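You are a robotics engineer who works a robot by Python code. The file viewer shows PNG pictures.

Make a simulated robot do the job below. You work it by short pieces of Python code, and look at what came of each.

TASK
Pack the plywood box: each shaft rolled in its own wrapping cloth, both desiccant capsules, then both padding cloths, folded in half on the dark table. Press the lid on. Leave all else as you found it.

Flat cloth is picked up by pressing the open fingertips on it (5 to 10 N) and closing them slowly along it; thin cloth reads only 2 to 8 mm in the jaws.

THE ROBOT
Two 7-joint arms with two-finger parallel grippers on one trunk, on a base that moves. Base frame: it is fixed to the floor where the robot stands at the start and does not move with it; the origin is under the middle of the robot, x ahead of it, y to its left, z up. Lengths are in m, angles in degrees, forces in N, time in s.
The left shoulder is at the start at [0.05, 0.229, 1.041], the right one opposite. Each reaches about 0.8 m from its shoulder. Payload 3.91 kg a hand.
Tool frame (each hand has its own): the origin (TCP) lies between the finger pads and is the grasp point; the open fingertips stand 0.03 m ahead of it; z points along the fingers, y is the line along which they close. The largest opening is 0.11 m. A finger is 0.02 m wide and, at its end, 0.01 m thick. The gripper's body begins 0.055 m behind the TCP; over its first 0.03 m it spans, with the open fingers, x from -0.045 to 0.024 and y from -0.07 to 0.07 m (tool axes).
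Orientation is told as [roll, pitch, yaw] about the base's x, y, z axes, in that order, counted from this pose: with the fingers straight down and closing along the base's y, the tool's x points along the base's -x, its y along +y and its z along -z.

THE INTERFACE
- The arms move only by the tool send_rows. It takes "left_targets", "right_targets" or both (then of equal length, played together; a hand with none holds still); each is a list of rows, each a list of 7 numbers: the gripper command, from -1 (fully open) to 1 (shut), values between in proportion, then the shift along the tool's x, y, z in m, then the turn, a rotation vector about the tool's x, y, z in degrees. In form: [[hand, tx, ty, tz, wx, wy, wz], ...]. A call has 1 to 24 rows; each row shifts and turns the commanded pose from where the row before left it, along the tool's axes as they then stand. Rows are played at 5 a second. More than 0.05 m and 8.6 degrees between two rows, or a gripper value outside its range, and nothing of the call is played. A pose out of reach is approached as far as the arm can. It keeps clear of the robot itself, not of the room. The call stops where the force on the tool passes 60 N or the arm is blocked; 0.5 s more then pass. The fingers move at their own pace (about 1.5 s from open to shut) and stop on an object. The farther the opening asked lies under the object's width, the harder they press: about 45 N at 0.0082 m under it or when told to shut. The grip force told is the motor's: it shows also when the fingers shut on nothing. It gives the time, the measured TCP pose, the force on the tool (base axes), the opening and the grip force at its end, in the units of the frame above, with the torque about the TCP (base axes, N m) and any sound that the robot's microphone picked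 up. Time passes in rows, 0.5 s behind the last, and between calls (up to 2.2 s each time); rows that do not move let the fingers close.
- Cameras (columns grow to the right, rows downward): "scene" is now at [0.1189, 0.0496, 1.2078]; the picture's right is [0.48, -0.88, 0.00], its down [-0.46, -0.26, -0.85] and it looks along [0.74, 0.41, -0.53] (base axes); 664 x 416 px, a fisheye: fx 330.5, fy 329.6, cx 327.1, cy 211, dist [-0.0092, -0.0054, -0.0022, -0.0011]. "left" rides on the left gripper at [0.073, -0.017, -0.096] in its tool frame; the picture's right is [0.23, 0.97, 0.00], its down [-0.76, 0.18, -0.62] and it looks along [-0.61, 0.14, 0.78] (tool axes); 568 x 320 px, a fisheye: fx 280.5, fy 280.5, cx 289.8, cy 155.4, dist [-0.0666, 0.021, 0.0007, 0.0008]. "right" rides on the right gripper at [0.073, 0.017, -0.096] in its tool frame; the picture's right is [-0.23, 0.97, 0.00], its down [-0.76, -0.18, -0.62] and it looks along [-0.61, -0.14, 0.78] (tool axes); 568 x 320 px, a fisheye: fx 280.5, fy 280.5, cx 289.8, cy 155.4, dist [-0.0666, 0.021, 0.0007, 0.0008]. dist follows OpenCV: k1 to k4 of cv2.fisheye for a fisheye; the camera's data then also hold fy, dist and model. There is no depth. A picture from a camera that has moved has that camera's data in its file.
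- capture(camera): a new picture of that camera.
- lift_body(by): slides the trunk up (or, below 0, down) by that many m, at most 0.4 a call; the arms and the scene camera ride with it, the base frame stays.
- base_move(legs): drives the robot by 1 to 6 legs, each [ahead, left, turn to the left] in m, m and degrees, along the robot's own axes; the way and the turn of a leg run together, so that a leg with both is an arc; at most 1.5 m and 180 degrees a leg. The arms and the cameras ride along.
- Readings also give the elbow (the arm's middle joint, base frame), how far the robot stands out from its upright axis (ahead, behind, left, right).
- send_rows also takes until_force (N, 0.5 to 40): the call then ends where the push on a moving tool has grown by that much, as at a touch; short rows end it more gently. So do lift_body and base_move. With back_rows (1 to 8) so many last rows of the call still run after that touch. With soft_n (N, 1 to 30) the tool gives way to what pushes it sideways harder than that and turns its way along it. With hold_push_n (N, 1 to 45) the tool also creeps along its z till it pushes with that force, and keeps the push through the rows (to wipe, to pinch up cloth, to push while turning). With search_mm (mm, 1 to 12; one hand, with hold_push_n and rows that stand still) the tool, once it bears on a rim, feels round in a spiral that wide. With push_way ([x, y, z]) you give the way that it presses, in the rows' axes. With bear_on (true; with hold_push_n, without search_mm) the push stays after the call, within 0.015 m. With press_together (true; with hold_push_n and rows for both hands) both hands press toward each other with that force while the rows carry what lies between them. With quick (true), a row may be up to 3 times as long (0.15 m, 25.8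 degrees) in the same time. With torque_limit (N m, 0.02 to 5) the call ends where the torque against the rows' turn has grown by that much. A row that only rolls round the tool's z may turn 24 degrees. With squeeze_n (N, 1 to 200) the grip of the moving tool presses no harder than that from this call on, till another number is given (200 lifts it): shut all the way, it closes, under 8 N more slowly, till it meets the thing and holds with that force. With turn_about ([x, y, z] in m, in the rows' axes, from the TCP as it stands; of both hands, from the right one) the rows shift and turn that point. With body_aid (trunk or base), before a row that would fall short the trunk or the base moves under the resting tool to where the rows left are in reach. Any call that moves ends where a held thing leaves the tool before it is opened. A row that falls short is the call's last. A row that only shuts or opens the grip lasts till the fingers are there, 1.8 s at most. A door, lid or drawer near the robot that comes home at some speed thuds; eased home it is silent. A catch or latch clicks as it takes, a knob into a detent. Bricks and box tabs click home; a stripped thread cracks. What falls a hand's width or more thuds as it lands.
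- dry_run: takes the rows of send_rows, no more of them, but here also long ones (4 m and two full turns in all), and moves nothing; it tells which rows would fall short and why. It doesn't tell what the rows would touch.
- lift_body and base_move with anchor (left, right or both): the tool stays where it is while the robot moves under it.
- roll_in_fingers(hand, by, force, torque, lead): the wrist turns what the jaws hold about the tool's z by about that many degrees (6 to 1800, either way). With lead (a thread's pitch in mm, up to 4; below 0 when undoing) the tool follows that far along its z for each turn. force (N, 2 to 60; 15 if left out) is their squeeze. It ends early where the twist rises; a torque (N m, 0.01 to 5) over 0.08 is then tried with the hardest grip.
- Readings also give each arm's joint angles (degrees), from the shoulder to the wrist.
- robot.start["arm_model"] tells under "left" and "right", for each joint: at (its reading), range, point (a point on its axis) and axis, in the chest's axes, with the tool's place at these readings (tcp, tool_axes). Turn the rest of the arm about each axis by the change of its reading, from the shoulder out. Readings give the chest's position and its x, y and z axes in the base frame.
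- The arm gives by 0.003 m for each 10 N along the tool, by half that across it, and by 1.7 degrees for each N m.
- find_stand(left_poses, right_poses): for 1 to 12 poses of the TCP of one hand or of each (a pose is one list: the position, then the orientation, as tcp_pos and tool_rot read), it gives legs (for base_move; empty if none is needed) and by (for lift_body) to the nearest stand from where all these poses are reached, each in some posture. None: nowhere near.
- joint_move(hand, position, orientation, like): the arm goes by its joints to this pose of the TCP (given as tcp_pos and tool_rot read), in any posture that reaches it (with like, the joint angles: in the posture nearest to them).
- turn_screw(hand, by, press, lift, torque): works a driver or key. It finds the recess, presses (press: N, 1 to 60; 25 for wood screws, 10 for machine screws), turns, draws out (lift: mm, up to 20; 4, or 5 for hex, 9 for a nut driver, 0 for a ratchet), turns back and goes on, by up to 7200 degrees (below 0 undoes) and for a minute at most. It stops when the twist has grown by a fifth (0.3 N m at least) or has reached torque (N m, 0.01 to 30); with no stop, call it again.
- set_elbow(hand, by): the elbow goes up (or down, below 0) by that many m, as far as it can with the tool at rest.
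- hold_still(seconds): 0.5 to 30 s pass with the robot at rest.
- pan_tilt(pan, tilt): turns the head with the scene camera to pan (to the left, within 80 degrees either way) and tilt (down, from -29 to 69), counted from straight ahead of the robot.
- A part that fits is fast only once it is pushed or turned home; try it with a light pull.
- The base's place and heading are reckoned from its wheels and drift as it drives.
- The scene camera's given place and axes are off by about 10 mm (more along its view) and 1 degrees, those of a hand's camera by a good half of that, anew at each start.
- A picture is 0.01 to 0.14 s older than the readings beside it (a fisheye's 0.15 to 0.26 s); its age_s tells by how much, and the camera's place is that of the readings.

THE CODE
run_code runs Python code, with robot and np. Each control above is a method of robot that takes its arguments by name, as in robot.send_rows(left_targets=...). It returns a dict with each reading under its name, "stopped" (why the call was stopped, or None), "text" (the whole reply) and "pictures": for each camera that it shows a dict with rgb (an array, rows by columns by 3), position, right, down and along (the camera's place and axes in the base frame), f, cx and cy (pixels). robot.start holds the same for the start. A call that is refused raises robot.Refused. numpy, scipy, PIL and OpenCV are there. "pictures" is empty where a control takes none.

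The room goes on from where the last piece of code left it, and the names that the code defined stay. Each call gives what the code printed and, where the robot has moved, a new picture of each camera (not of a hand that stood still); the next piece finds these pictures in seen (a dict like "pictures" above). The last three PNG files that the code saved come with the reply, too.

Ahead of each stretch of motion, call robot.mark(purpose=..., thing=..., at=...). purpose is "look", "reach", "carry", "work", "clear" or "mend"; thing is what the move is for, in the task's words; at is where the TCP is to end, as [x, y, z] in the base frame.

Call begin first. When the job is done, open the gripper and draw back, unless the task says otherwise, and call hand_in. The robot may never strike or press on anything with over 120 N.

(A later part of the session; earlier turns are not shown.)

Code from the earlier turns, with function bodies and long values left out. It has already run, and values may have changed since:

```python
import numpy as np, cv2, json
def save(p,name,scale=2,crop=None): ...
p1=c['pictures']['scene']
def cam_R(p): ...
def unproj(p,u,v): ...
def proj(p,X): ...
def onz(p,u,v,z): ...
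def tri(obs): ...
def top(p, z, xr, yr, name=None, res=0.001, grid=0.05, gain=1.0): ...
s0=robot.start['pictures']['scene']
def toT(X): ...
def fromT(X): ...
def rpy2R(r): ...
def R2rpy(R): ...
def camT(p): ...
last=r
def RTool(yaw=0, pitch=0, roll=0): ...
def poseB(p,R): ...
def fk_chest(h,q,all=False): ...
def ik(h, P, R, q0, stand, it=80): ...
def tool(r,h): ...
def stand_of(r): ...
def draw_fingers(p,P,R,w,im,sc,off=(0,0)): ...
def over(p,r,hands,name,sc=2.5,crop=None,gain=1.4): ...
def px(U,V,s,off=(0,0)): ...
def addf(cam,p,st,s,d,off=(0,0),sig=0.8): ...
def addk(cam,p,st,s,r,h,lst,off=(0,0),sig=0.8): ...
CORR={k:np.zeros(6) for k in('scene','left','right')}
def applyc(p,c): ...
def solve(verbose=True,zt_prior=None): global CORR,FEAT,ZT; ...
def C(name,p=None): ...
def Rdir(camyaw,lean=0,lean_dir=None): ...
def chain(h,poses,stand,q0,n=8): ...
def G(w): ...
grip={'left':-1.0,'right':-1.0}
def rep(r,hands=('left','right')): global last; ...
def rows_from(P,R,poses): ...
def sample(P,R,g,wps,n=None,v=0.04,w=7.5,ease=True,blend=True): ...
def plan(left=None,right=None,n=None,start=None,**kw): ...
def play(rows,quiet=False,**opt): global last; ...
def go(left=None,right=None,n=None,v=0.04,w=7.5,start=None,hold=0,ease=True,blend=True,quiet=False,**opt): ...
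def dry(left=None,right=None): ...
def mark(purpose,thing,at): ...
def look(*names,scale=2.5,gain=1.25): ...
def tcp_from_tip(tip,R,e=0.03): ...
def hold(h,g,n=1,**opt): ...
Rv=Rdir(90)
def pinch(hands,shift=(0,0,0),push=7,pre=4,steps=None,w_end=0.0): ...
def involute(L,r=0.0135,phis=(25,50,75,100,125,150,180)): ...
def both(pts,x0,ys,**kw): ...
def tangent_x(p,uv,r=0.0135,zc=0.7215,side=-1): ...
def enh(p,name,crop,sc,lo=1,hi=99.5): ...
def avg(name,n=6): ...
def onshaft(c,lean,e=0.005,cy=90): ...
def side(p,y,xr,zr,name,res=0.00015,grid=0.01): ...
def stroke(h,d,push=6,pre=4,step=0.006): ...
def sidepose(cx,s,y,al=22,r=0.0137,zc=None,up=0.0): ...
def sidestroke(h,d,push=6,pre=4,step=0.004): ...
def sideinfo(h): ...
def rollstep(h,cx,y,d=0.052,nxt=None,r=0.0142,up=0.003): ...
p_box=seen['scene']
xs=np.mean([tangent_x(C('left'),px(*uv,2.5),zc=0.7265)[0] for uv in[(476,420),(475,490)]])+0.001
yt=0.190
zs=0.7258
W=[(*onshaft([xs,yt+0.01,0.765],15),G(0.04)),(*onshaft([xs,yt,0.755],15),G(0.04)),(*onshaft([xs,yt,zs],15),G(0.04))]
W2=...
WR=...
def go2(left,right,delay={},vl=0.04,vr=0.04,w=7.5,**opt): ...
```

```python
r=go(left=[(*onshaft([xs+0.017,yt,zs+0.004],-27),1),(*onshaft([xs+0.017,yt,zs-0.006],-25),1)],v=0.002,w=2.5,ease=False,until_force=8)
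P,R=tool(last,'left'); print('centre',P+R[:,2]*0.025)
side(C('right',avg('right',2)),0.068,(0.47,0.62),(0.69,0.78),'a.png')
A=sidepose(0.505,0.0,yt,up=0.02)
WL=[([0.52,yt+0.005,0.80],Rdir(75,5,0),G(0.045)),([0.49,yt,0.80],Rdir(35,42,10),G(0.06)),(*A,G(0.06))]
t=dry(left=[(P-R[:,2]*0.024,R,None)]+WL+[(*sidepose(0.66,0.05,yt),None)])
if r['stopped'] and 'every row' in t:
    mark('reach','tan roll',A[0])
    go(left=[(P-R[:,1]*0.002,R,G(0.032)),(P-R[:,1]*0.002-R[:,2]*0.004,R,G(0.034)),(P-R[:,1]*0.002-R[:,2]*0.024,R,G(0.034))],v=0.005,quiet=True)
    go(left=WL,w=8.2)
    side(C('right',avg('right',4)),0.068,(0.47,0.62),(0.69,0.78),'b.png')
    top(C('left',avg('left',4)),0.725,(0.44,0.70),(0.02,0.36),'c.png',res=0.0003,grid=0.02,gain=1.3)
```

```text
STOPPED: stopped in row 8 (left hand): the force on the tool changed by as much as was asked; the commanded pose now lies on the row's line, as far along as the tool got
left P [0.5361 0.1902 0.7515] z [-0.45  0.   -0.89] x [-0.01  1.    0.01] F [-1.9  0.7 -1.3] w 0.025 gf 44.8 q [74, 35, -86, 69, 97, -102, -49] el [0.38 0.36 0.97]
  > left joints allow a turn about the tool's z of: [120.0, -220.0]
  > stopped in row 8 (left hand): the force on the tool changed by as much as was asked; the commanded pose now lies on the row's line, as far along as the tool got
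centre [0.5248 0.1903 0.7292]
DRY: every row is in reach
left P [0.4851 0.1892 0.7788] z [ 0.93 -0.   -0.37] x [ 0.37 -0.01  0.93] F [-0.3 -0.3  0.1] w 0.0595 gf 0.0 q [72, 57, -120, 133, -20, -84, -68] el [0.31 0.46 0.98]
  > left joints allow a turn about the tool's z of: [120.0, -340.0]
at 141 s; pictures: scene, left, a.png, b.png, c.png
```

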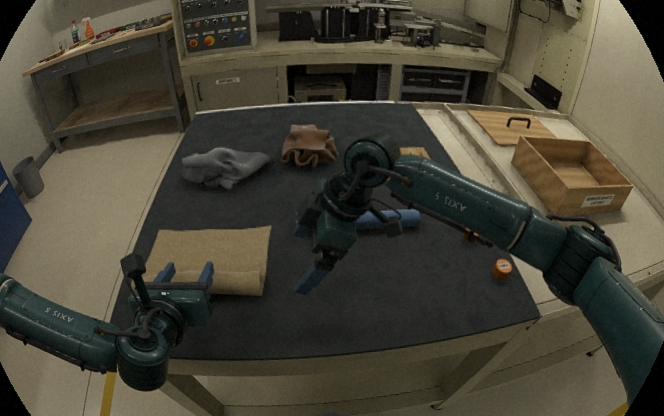

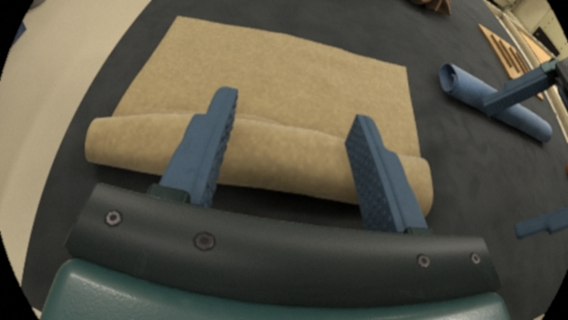

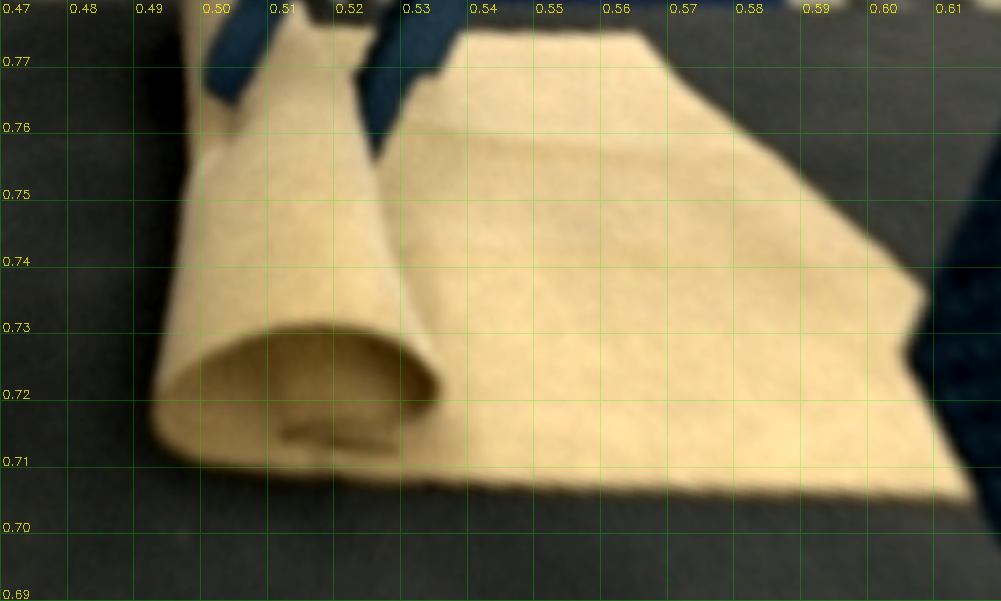

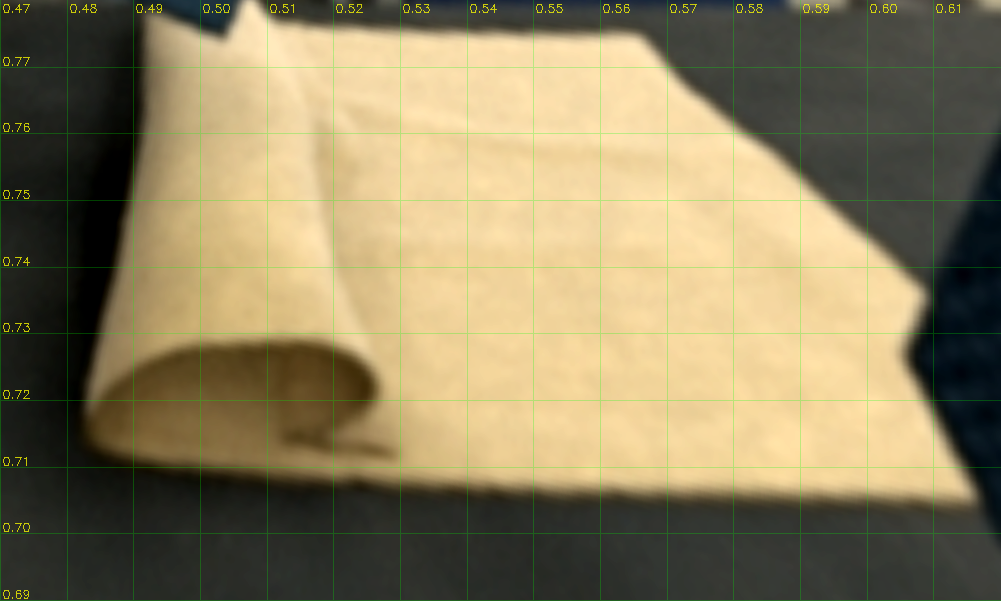

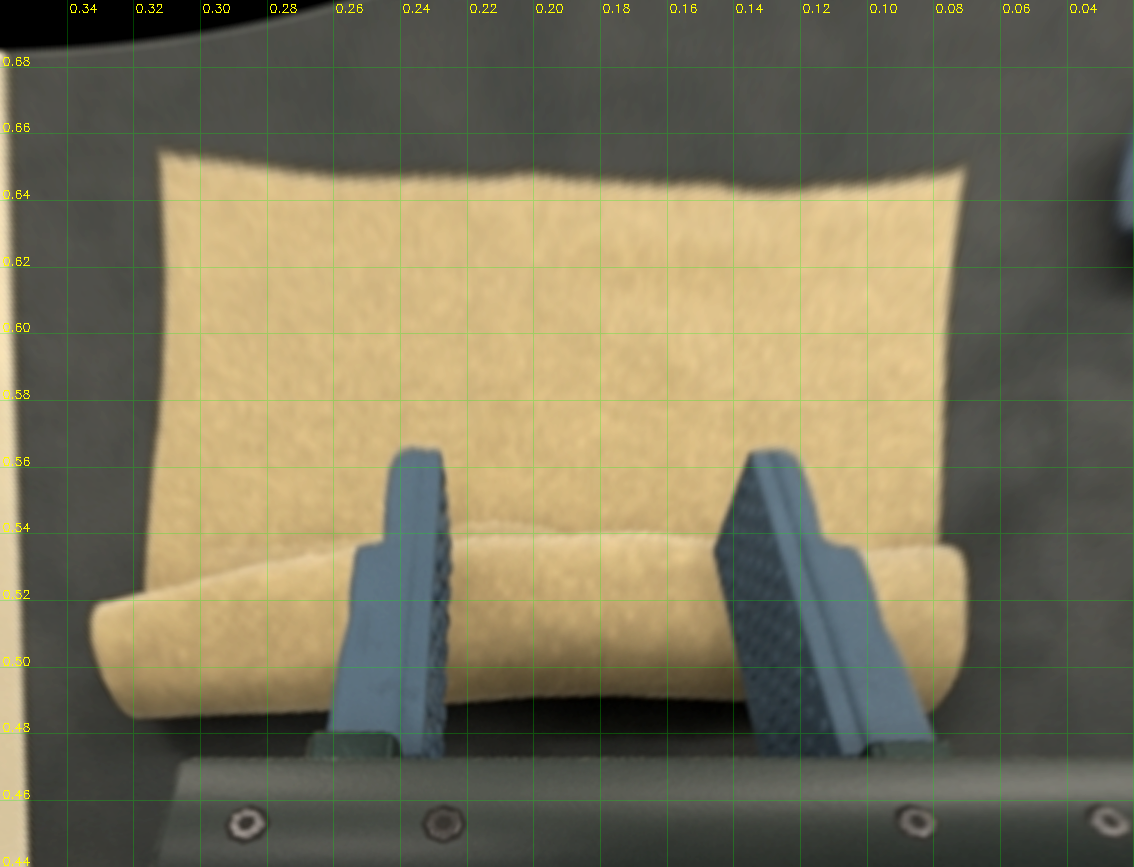

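```python
ZC=0.713
rollstep('left',0.507,yt+0.003,d=0.052,r=0.0137)
side(C('right',avg('right',4)),0.068,(0.49,0.64),(0.69,0.78),'b.png')
top(C('left',avg('left',4)),0.725,(0.46,0.72),(0.02,0.36),'c.png',res=0.0003,grid=0.02,gain=1.3);
```

```text
left P [0.5889 0.1935 0.7374] z [ 0.93  0.   -0.38] x [0.38 0.   0.93] F [ 1.9 -0.5  6.5] w 0.0595 gf 0.1 q [72, 50, -115, 110, -14, -67, -65] el [0.33 0.43 0.97]
  > left joints allow a turn about the tool's z of: [130.0, -340.0]
tip low corner [0.6129 0.1936 0.7168] body corner [0.521  0.1932 0.7165]
at 148 s; pictures: scene, left, b.png, c.png
```

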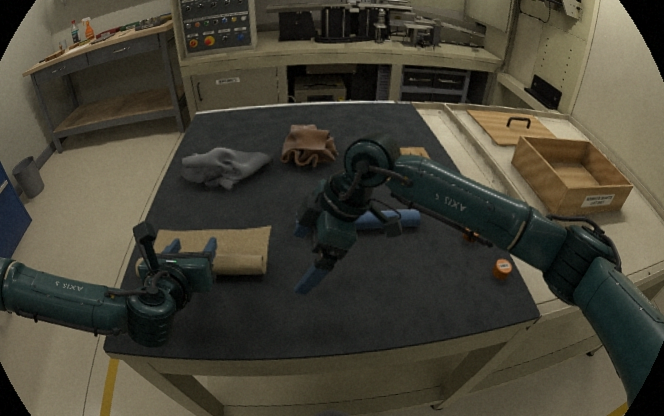

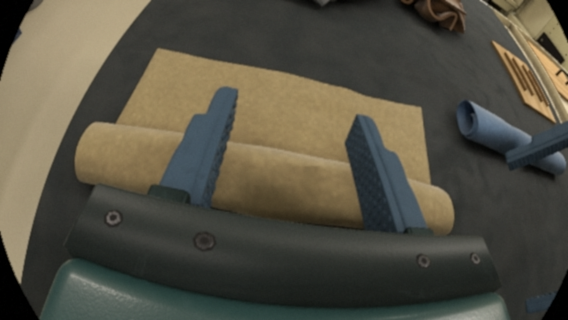

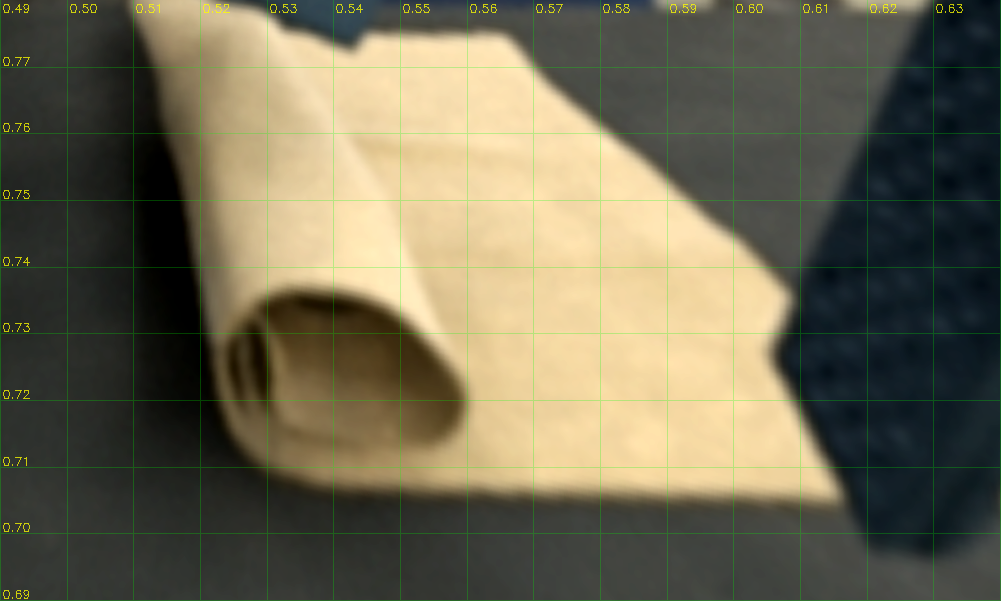

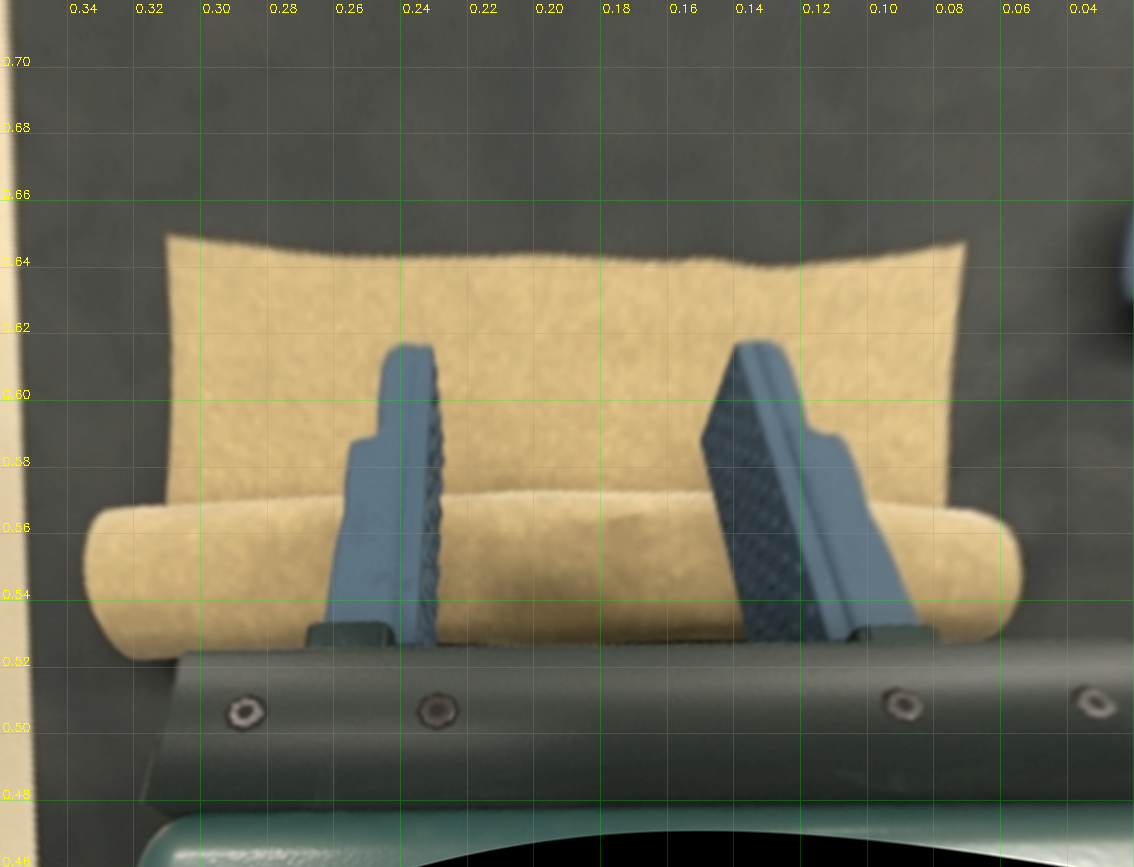

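```python
rollstep('left',0.550,yt+0.003,d=0.052)
side(C('right',avg('right',2)),0.068,(0.52,0.67),(0.69,0.78),'b.png')
top(C('left',avg('left',4)),0.725,(0.50,0.76),(0.02,0.36),'c.png',res=0.0003,grid=0.02,gain=1.3);
```

```text
left P [0.6313 0.1936 0.7378] z [ 0.93  0.   -0.38] x [ 0.38 -0.01  0.93] F [ 0.4 -0.9  7.2] w 0.0595 gf 0.2 q [72, 47, -111, 102, -12, -60, -67] el [0.34 0.42 0.97]
  > left joints allow a turn about the tool's z of: [130.0, -350.0]
tip low corner [0.6554 0.1937 0.7173] body corner [0.5635 0.1938 0.7168]
at 155 s; pictures: scene, left, b.png, c.png
```

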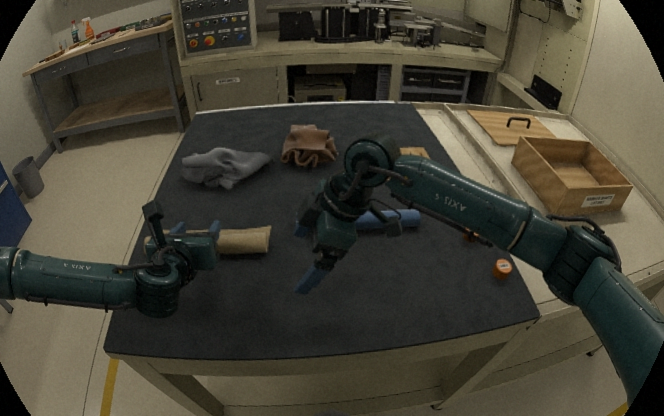

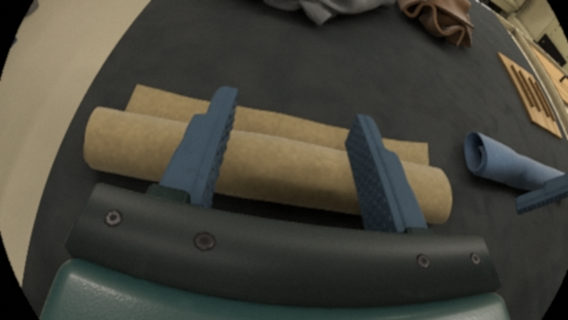

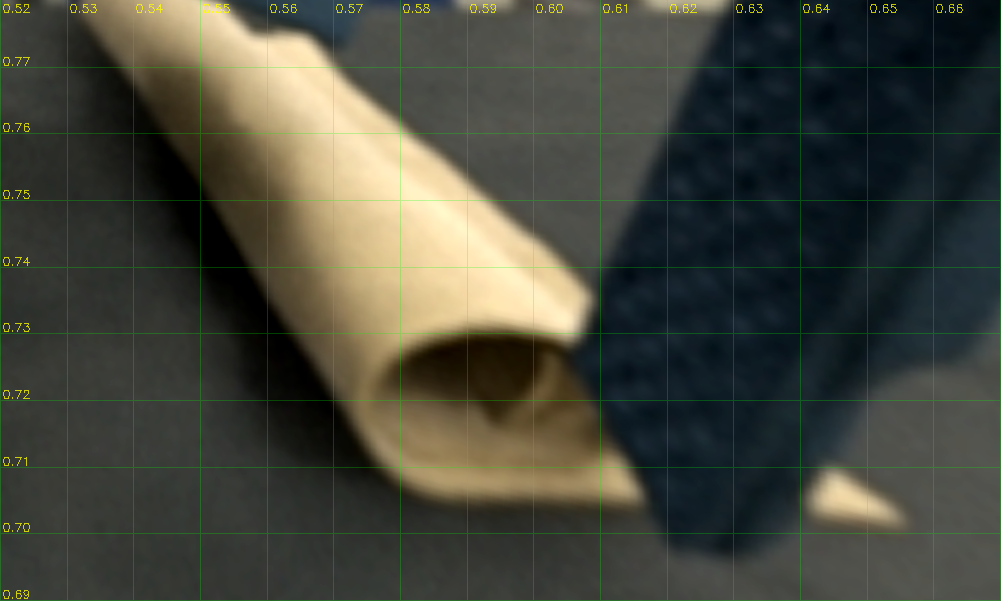

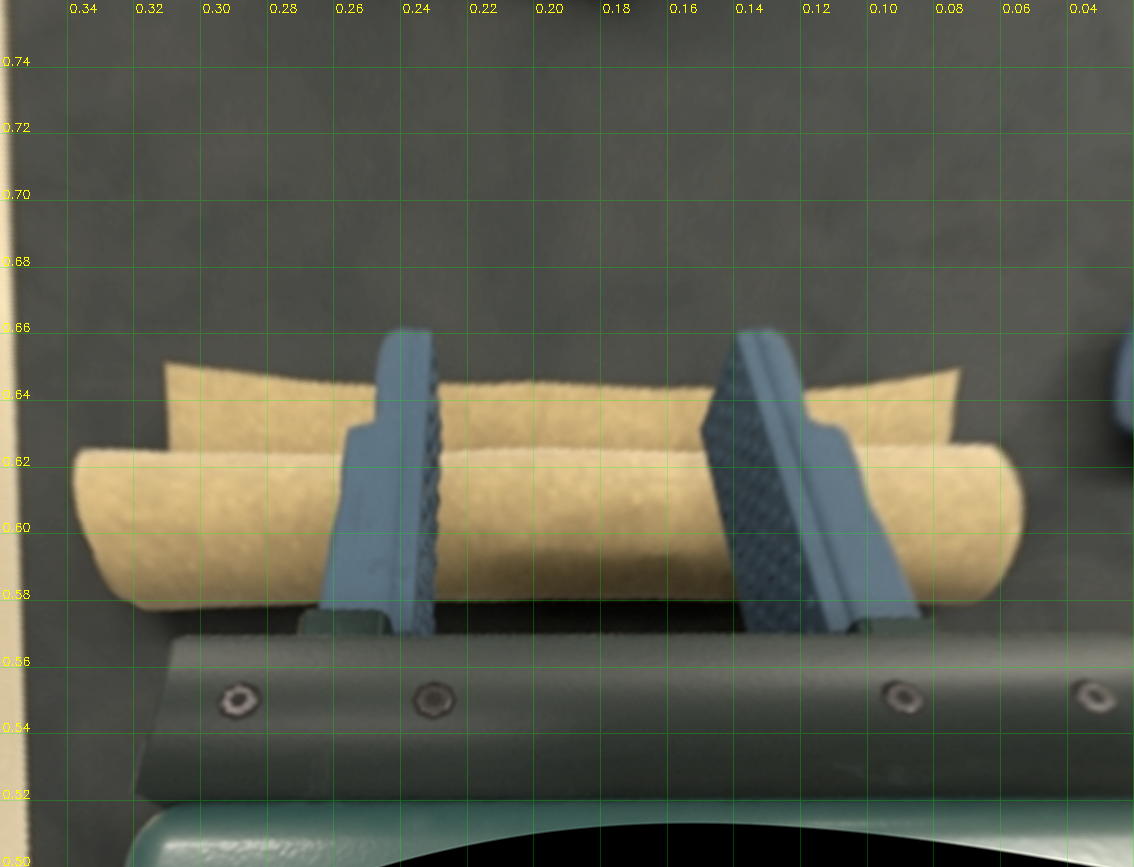

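```python
rollstep('left',0.603,yt+0.003,d=0.043)
top(C('left',avg('left',4)),0.725,(0.54,0.80),(0.02,0.36),'c.png',res=0.0003,grid=0.02,gain=1.3)
PB=C('scene',p_box); S0c=C('scene',s0); P1c=C('scene',p1)
BX={}
for n,a,b,c in [('rimNL',(1360,450),(602,487),(1054,503)),('rimNR',(1518,446),(937,541),(1350,657)),('rimFL',(1250,327),(693,396),(1157,438)),('rimFR',(1414,338),(955,428),(1393,549)),
  ('botNL',(1330,519),(610,565),(1040,574)),('botNR',(1486,506),(924,620),(1308,731)),('lidFL',(1122,264),(770,362),(1223,423)),('lidFR',(1284,275),(970,383),(1406,505)),('hL',(1221,303),(819,396),(1268,474)),('hR',(1266,307),(884,403),(1327,500)),('htL',(1226,285),(823,375),(1276,455)),('htR',(1268,287),(884,382),(1332,480))]:
    X,e=tri([(PB,*px(*a,2.4)),(S0c,*px(*b,2.4)),(P1c,*px(*c,2.4))]); BX[n]=X; print(n,X,np.abs(e).max())
print('lidNL',onz(PB,*px(1198,346,2.4),BX['lidFL'][2]),'floor',onz(PB,*px(1397,390,2.4),0.70))
```

```text
left P [0.6678 0.1925 0.7426] z [ 0.93  0.01 -0.37] x [0.37 0.   0.93] F [ 0.7 -0.7  8.7] w 0.0595 gf 0.1 q [72, 44, -108, 94, -10, -55, -69] el [0.35 0.41 0.96]
  > left joints allow a turn about the tool's z of: [130.0, -320.0]
tip low corner [0.6919 0.1926 0.7221] body corner [0.6    0.1919 0.7214]
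rimNL [ 0.6499 -0.6414  0.7771] 0.9
rimNR [ 0.6525 -0.9868  0.7757] 0.9
rimFL [ 0.8943 -0.6446  0.7772] 0.4
rimFR [ 0.8949 -0.9798  0.7791] 0.8
botNL [ 0.6446 -0.6431  0.685 ] 0.6
botNR [ 0.6511 -0.9846  0.6778] 1.4
lidFL [ 1.2298 -0.6366  0.6971] 1.1
lidFR [ 1.2216 -0.9762  0.7055] 0.7
hL [ 1.1066 -0.758   0.7001] 0.5
hR [ 1.1128 -0.8574  0.6984] 0.5
htL [ 1.1118 -0.7611  0.7312] 0.8
htR [ 1.1189 -0.8543  0.7298] 0.6
lidNL [ 0.9796 -0.6386  0.6971] floor [ 0.8774 -0.9673  0.7   ]
at 162 s; pictures: scene, left, c.png
```

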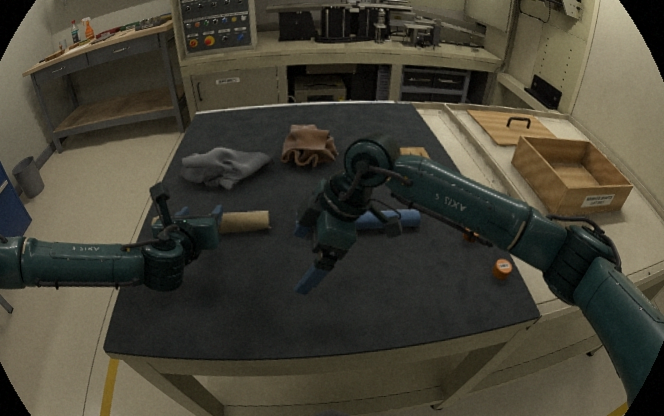

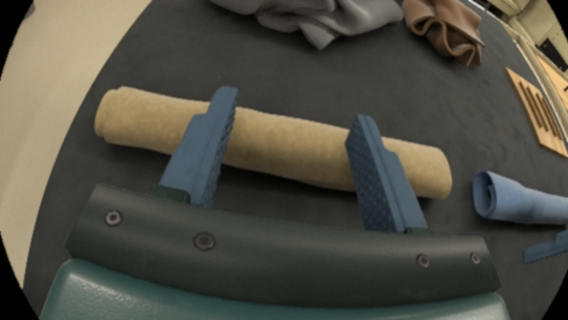

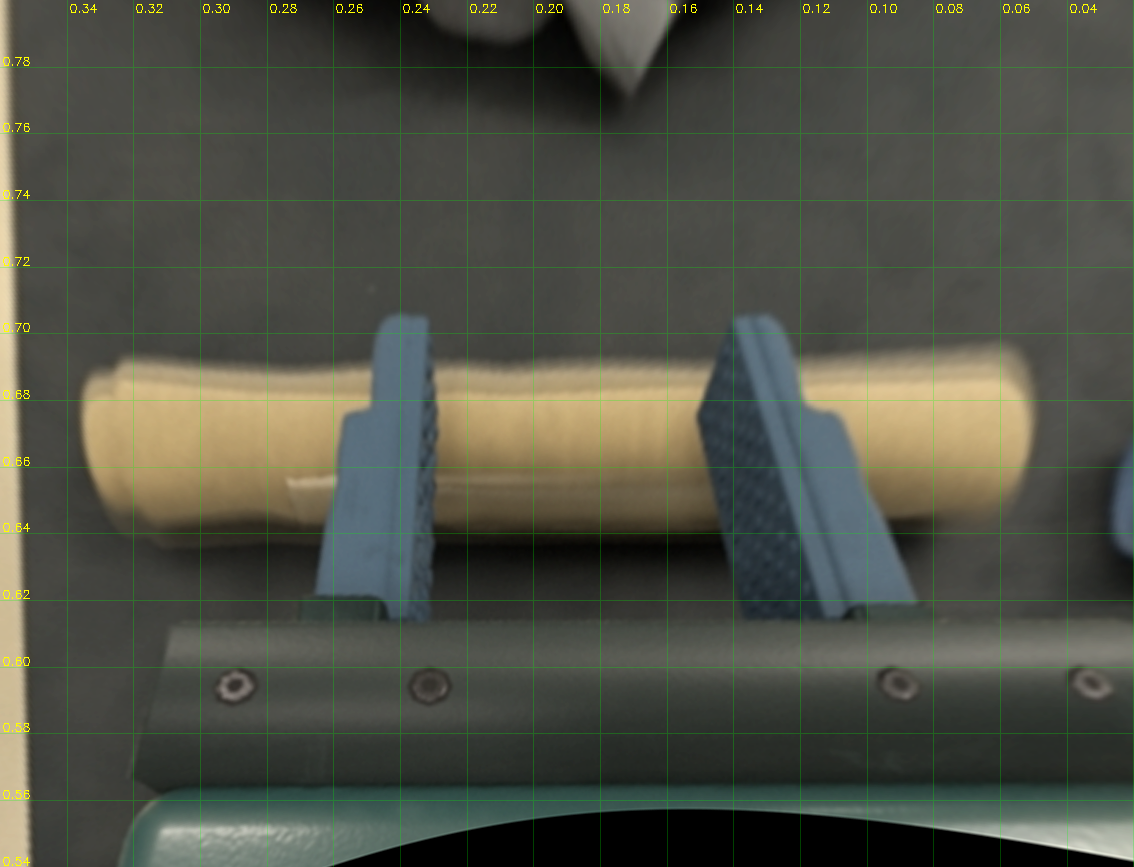

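```python
top(C('left',avg('left',3)),0.727,(0.54,0.80),(0.02,0.36),'c.png',res=0.0003,grid=0.02,gain=1.3)
enh(avg('right',3),'a.png',(0,0,300,230),4)
enh(avg('scene',3),'b.png',(140,190,440,260),5)
```

```text
at 162 s; pictures: c.png, a.png, b.png
```

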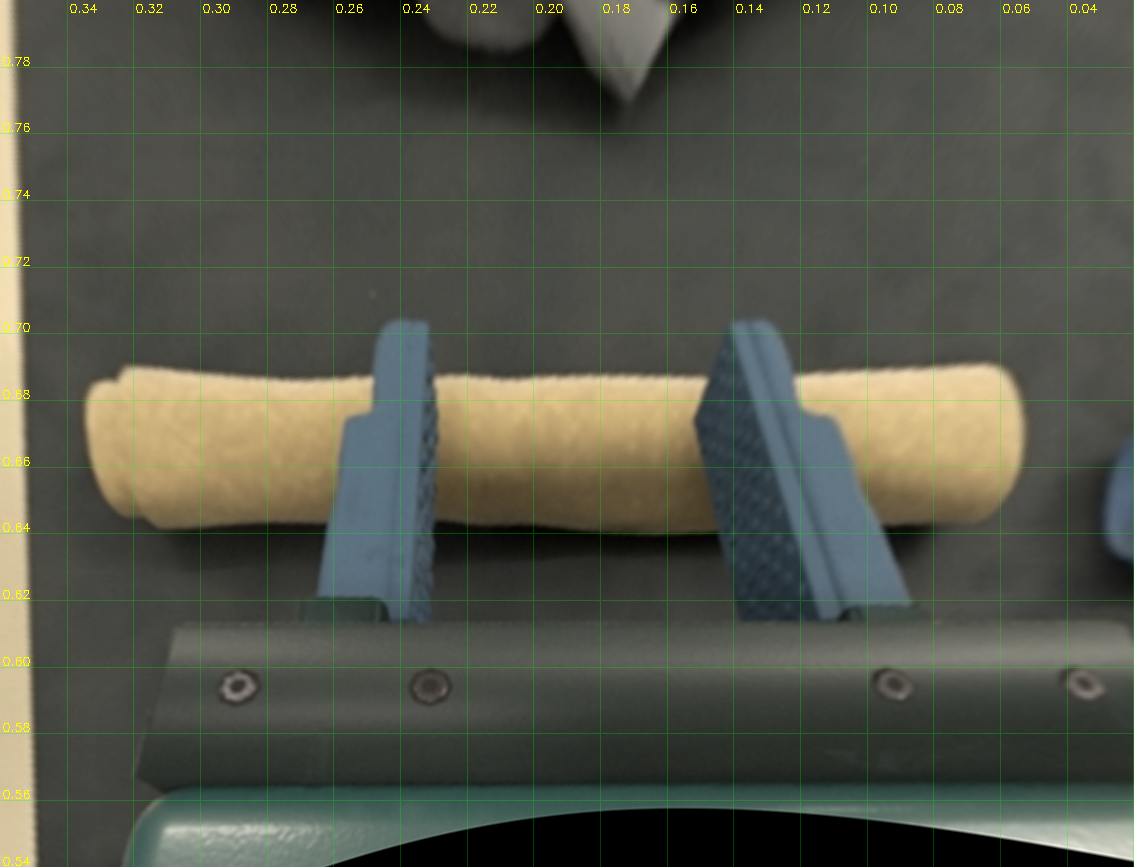

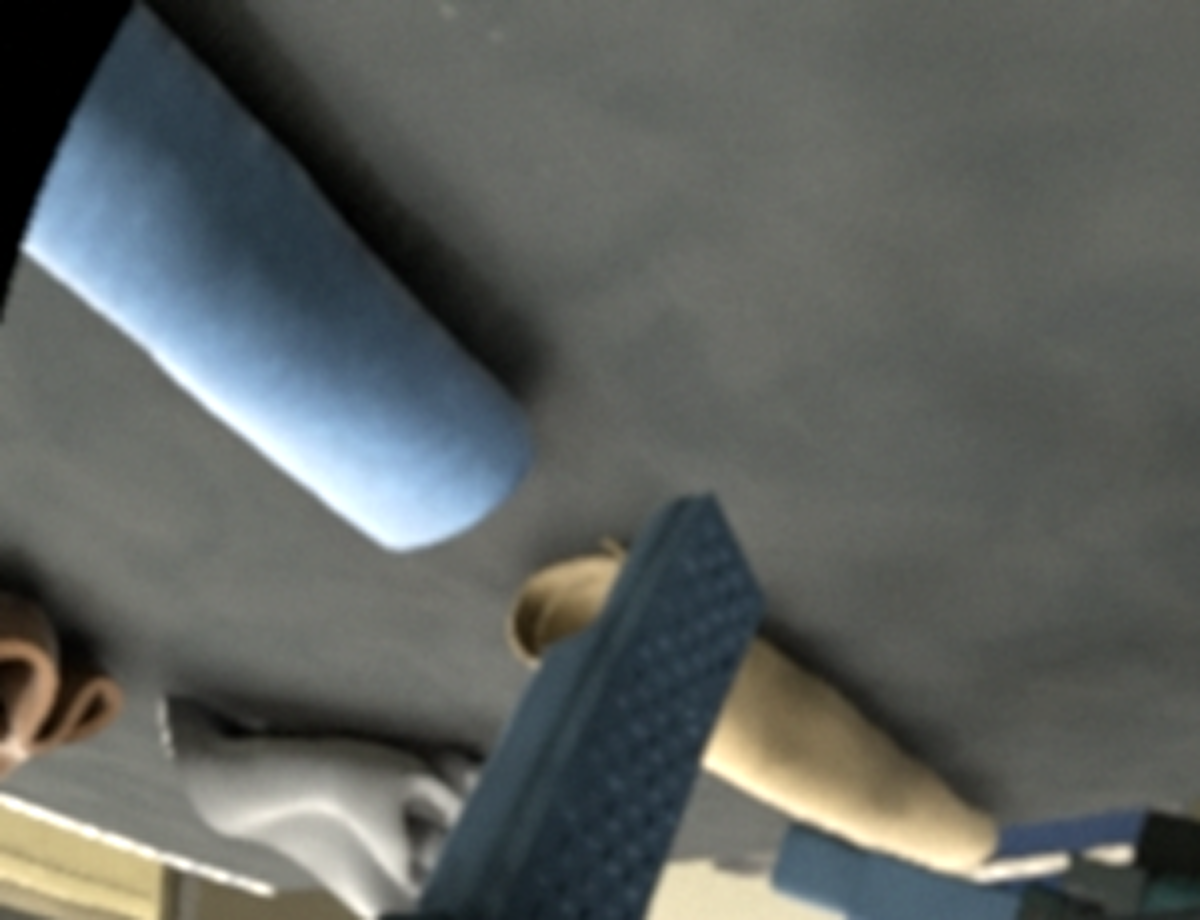

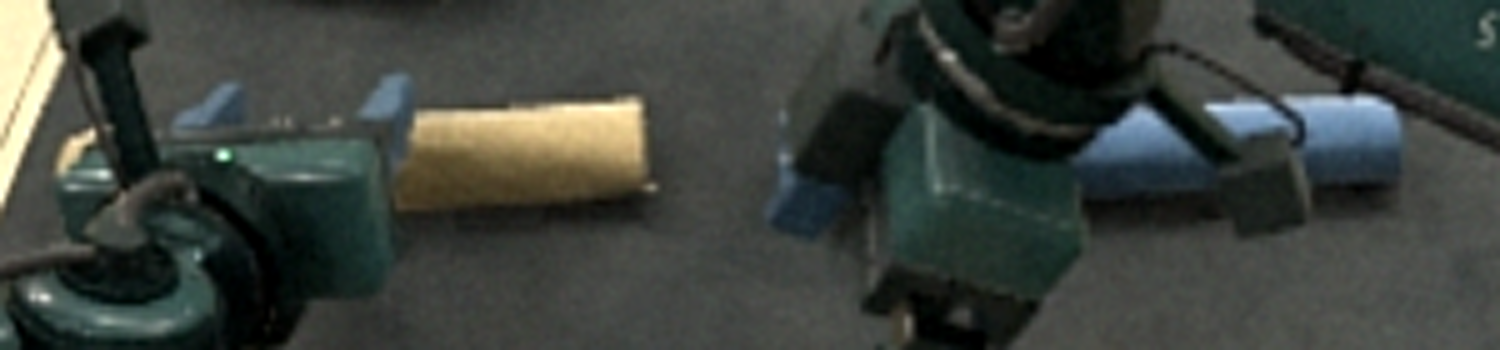

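```python
def camat(h,P,R):
    s=-1 if h=='left' else 1
    p=dict(seen[h]); p['position']=np.array(P)+R@[0.073,0.017*s,-0.096]
    p0=robot.start['pictures'][h]; Rt=rpy2R(robot.start[h+'_tool_rot'])
    for k in('right','down','along'): p[k]=R@Rt.T@p0[k]
    return applyc(p,CORR[h])
a=camat('left',[0.4205,0.3217,0.819],Rv); b=camat('left',[0.433,0.2796,0.7572],Rv); c=camat('right',[0.4304,0.1095,0.7546],Rv)
print('left knee',tri([(a,178,62),(b,162,51)]),'right knee',tri([(a,170,170),(b,158,170)]))
for z in(0.2,0.3,0.4): print(z,onz(a,198,82,z),onz(a,188,175,z),onz(b,186,78,z),onz(b,177,175,z))
print('foot',onz(a,186,30,0.03),onz(b,181,18,0.03))
chain('left',[tool(last,'left'),onshaft([0.664,0.19,0.727],10)],stand_of(last),last['left_joint angles'])
ql=chain('left',[onshaft([0.664,-0.6,0.85],10),onshaft([0.745,-0.815,0.85],12),onshaft([0.745,-0.815,0.705],12)],(0.03,-0.80,-28,1.04),[70,40,-80,70,75,-90,-50])
qr=chain('right',[tool(last,'right'),onshaft([0.642,-0.12,0.722],10,cy=-90)],stand_of(last),last['right_joint angles'])
chain('right',[onshaft([0.642,-0.7,0.85],10,cy=-90),onshaft([0.80,-0.815,0.83],22,cy=-90),onshaft([0.80,-0.815,0.705],22,cy=-90),([0.70,-0.76,0.85],Rdir(0,5)),([0.70,-0.76,0.73],Rdir(0,5)),([0.486,-0.37,0.74],Rdir(45,10)),([0.57,-0.35,0.74],Rdir(45,20))],(0.03,-0.56,22,1.04),qr)
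```

```text
left knee (array([0.2182, 0.1829, 0.4047]), [array([ 0.4, -0.3]), array([-0.4,  0.3])]) right knee (array([ 0.1905, -0.1294,  0.388 ]), [array([ 0.6, -1.4]), array([-0.6,  1.5])])
0.2 [0.2093 0.0434 0.2   ] [ 0.1841 -0.3306  0.2   ] [0.2038 0.0381 0.2   ] [ 0.1748 -0.3209  0.2   ]
0.3 [0.2364 0.0925 0.3   ] [ 0.2147 -0.2291  0.3   ] [0.2362 0.0862 0.3   ] [ 0.2117 -0.2176  0.3   ]
0.4 [0.2634 0.1415 0.4   ] [ 0.2452 -0.1275  0.4   ] [0.2686 0.1342 0.4   ] [ 0.2485 -0.1143  0.4   ]
foot [0.1007 0.1481 0.03  ] [0.1127 0.1613 0.03  ]
[0.66  0.19  0.752] [ 69.  33. -73.  69.  66. -80. -51.] err 0.000/0.000 elbow [0.38 0.36 0.95]
[ 0.74  -0.815  0.874] [ 92.  36. -89.  57.  81. -84. -40.] err 0.000/0.000 elbow [ 0.49 -0.6   1.05]
[ 0.74  -0.815  0.729] [ 76.  32. -87.  51.  74. -71. -41.] err 0.000/0.000 elbow [ 0.49 -0.61  0.97]
[ 0.638 -0.12   0.747] [  77.   12.  -88.   58. -107.   75.  133.] err 0.000/0.000 elbow [ 0.37 -0.3   0.98]
[ 0.791 -0.815  0.853] [  87.   55.  -86.   54. -101.   70.  113.] err 0.000/0.000 elbow [ 0.43 -0.91  1.03]
[ 0.791 -0.815  0.728] [  73.   50.  -85.   46. -100.   55.  111.] err 0.000/0.000 elbow [ 0.44 -0.89  0.98]
[ 0.7  -0.76  0.85] [ 90.  57. -90.  70. -93.  86.  35.] err 0.000/0.000 elbow [ 0.43 -0.92  1.04]
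[ 0.7  -0.76  0.73] [ 76.  54. -91.  65. -95.  72.  34.] err 0.000/0.000 elbow [ 0.43 -0.9   0.99]
[ 0.486 -0.37   0.74 ] [  80.   13.  -97.   83. -107.   73.   50.] err 0.000/0.000 elbow [ 0.46 -0.69  0.98]
[ 0.57 -0.35  0.74] [  79.   12.  -96.   70. -110.   63.   41.] err 0.000/0.000 elbow [ 0.46 -0.68  0.98]
at 162 s; pictures: none, as the robot has not moved
```

```python
WL=[([0.64,0.19,0.80],Rdir(30,45,5),None),(*onshaft([0.664,0.190,0.775],10),G(0.062))]
WR=[([0.57,-0.07,0.80],Rdir(-90,15,60),G(0.08)),(*onshaft([0.642,-0.121,0.77],10,cy=-90),G(0.062))]
t=dry(left=WL,right=WR)
mark('reach','rolled shafts',WR[-1][0])
go(left=WL,right=WR,w=8.2)
top(C('left',avg('left',2)),0.727,(0.58,0.74),(0.05,0.30),'a.png',res=0.0003,grid=0.01,gain=1.3)
top(C('right',avg('right',2)),0.722,(0.56,0.72),(-0.22,0.03),'b.png',res=0.0003,grid=0.01,gain=1.0);
```

```text
DRY: every row is in reach
left P [0.6589 0.1888 0.7998] z [ 0.18 -0.   -0.98] x [ 0.  1. -0.] F [-0.1 -0.2 -0.4] w 0.0624 gf 0.0 q [78, 36, -81, 72, 74, -82, -49] el [0.38 0.37 0.99]
right P [ 0.6374 -0.1214  0.7952] z [ 0.18  0.   -0.98] x [ 0. -1. -0.] F [-0.1 -0.1 -0.5] w 0.0631 gf 0.1 q [78, 14, -79, 62, -111, 84, 132] el [ 0.37 -0.31  0.98]
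  > left joints allow a turn about the tool's z of: [120.0, -280.0]
  > right joints allow a turn about the tool's z of: [40.0, -300.0]
at 165 s; pictures: scene, right, left, a.png, b.png
```

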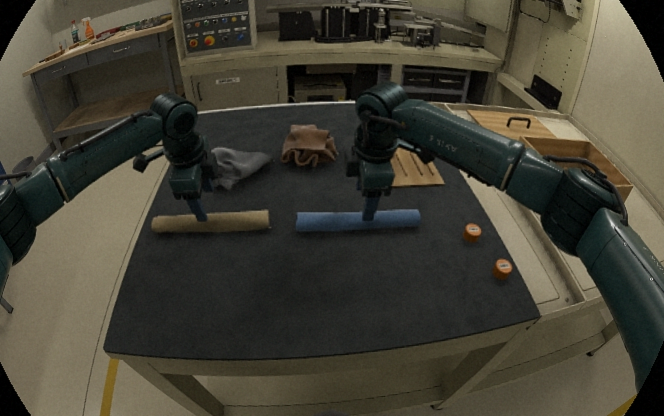

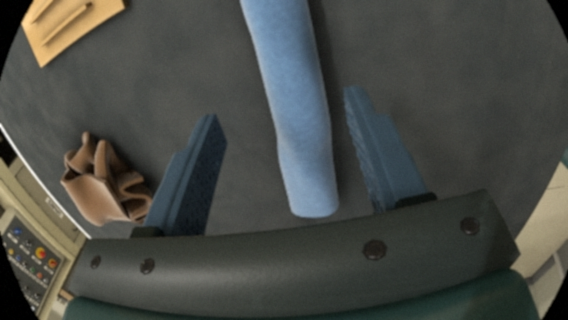

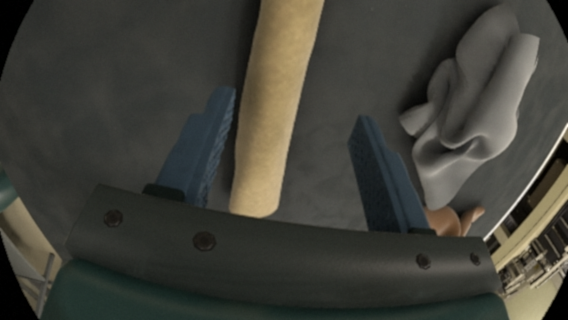

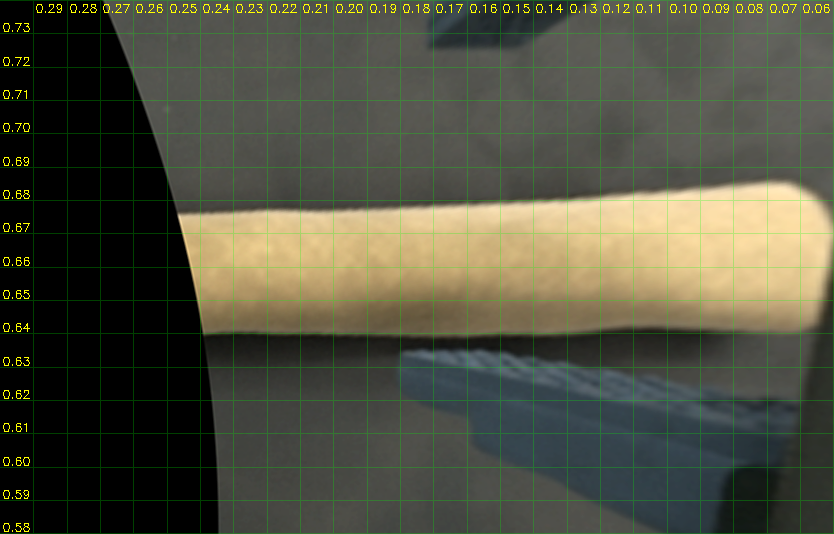

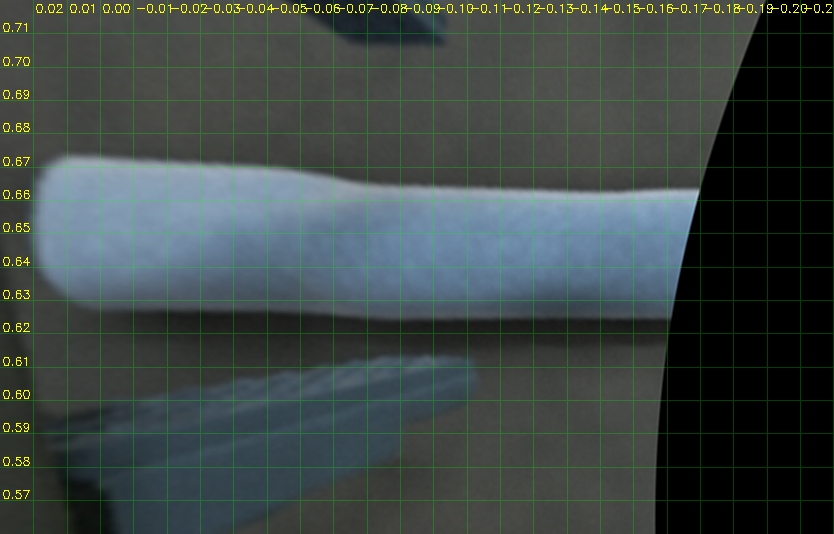

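```python
L1=onshaft([0.658,0.190,0.7275],10,e=0.007); R1=onshaft([0.644,-0.121,0.7225],10,e=0.007,cy=-90)
go(left=[(L1[0]+[0,0,0.025],L1[1],G(0.054)),(*L1,G(0.052))],right=[(R1[0]+[0,0,0.025],R1[1],G(0.054)),(*R1,G(0.052))],v=0.015)
hold(('left','right'),1.0,2)
if 0.024<last['left_gripper_width']<0.036 and 0.024<last['right_gripper_width']<0.036:
    mark('carry','rolled shafts',R1[0]+[-0.07,0,0.14])
    go(left=[(L1[0]+[0,0,0.03],L1[1],1),(L1[0]+[-0.03,0,0.11],L1[1],1),(L1[0]+[-0.09,0,0.14],L1[1],1)],right=[(R1[0]+[0,0,0.03],R1[1],1),(R1[0]+[-0.03,-0.01,0.11],R1[1],1),(R1[0]+[-0.12,-0.06,0.14],R1[1],1)],v=0.025)
    print(last['left_torque'],last['right_torque'])
look('scene');
```

```text
left P [0.6548 0.1909 0.7497] z [ 0.17 -0.   -0.99] x [ 0.  1. -0.] F [-0.2 -0.2 -0.2] w 0.0535 gf 0.0 q [74, 35, -83, 70, 72, -76, -49] el [0.38 0.37 0.97]
right P [ 0.6399 -0.1206  0.7443] z [ 0.18 -0.   -0.98] x [-0. -1.  0.] F [-0.2  0.  -0.6] w 0.053 gf 0.1 q [73, 12, -81, 57, -114, 78, 131] el [ 0.37 -0.3   0.96]
  > left joints allow a turn about the tool's z of: [120.0, -270.0]
  > right joints allow a turn about the tool's z of: [40.0, -300.0]
left P [0.6551 0.1909 0.7499] z [ 0.17 -0.   -0.99] x [-0.01  1.   -0.  ] F [ 1.  -0.   0.2] w 0.0278 gf 45.2 q [74, 35, -83, 70, 72, -76, -49] el [0.38 0.37 0.97]
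right P [ 0.6401 -0.1204  0.7455] z [ 0.17 -0.   -0.99] x [-0. -1.  0.] F [-2.5  0.3  0.4] w 0.0283 gf 45.0 q [73, 12, -81, 57, -113, 78, 131] el [ 0.37 -0.3   0.96]
  > left joints allow a turn about the tool's z of: [120.0, -270.0]
  > right joints allow a turn about the tool's z of: [40.0, -300.0]
left P [0.5635 0.1899 0.8897] z [ 0.17 -0.   -0.98] x [ 0.  1. -0.] F [-0.1 -0.3 -6.1] w 0.0278 gf 45.1 q [85, 48, -78, 101, 80, -94, -34] el [0.35 0.43 1.03]
right P [ 0.5199 -0.1812  0.8841] z [ 0.17 -0.   -0.99] x [-0.01 -1.    0.  ] F [-0.1  0.4 -6.2] w 0.0281 gf 45.2 q [81, 37, -73, 102, -104, 98, 147] el [ 0.32 -0.42  1.01]
  > left joints allow a turn about the tool's z of: [130.0, -210.0]
  > right joints allow a turn about the tool's z of: [30.0, -320.0]
[0.01, 0.01, 0.02] [-0.07, 0.0, 0.0]
at 170 s; pictures: scene, right, left, scene.png
```

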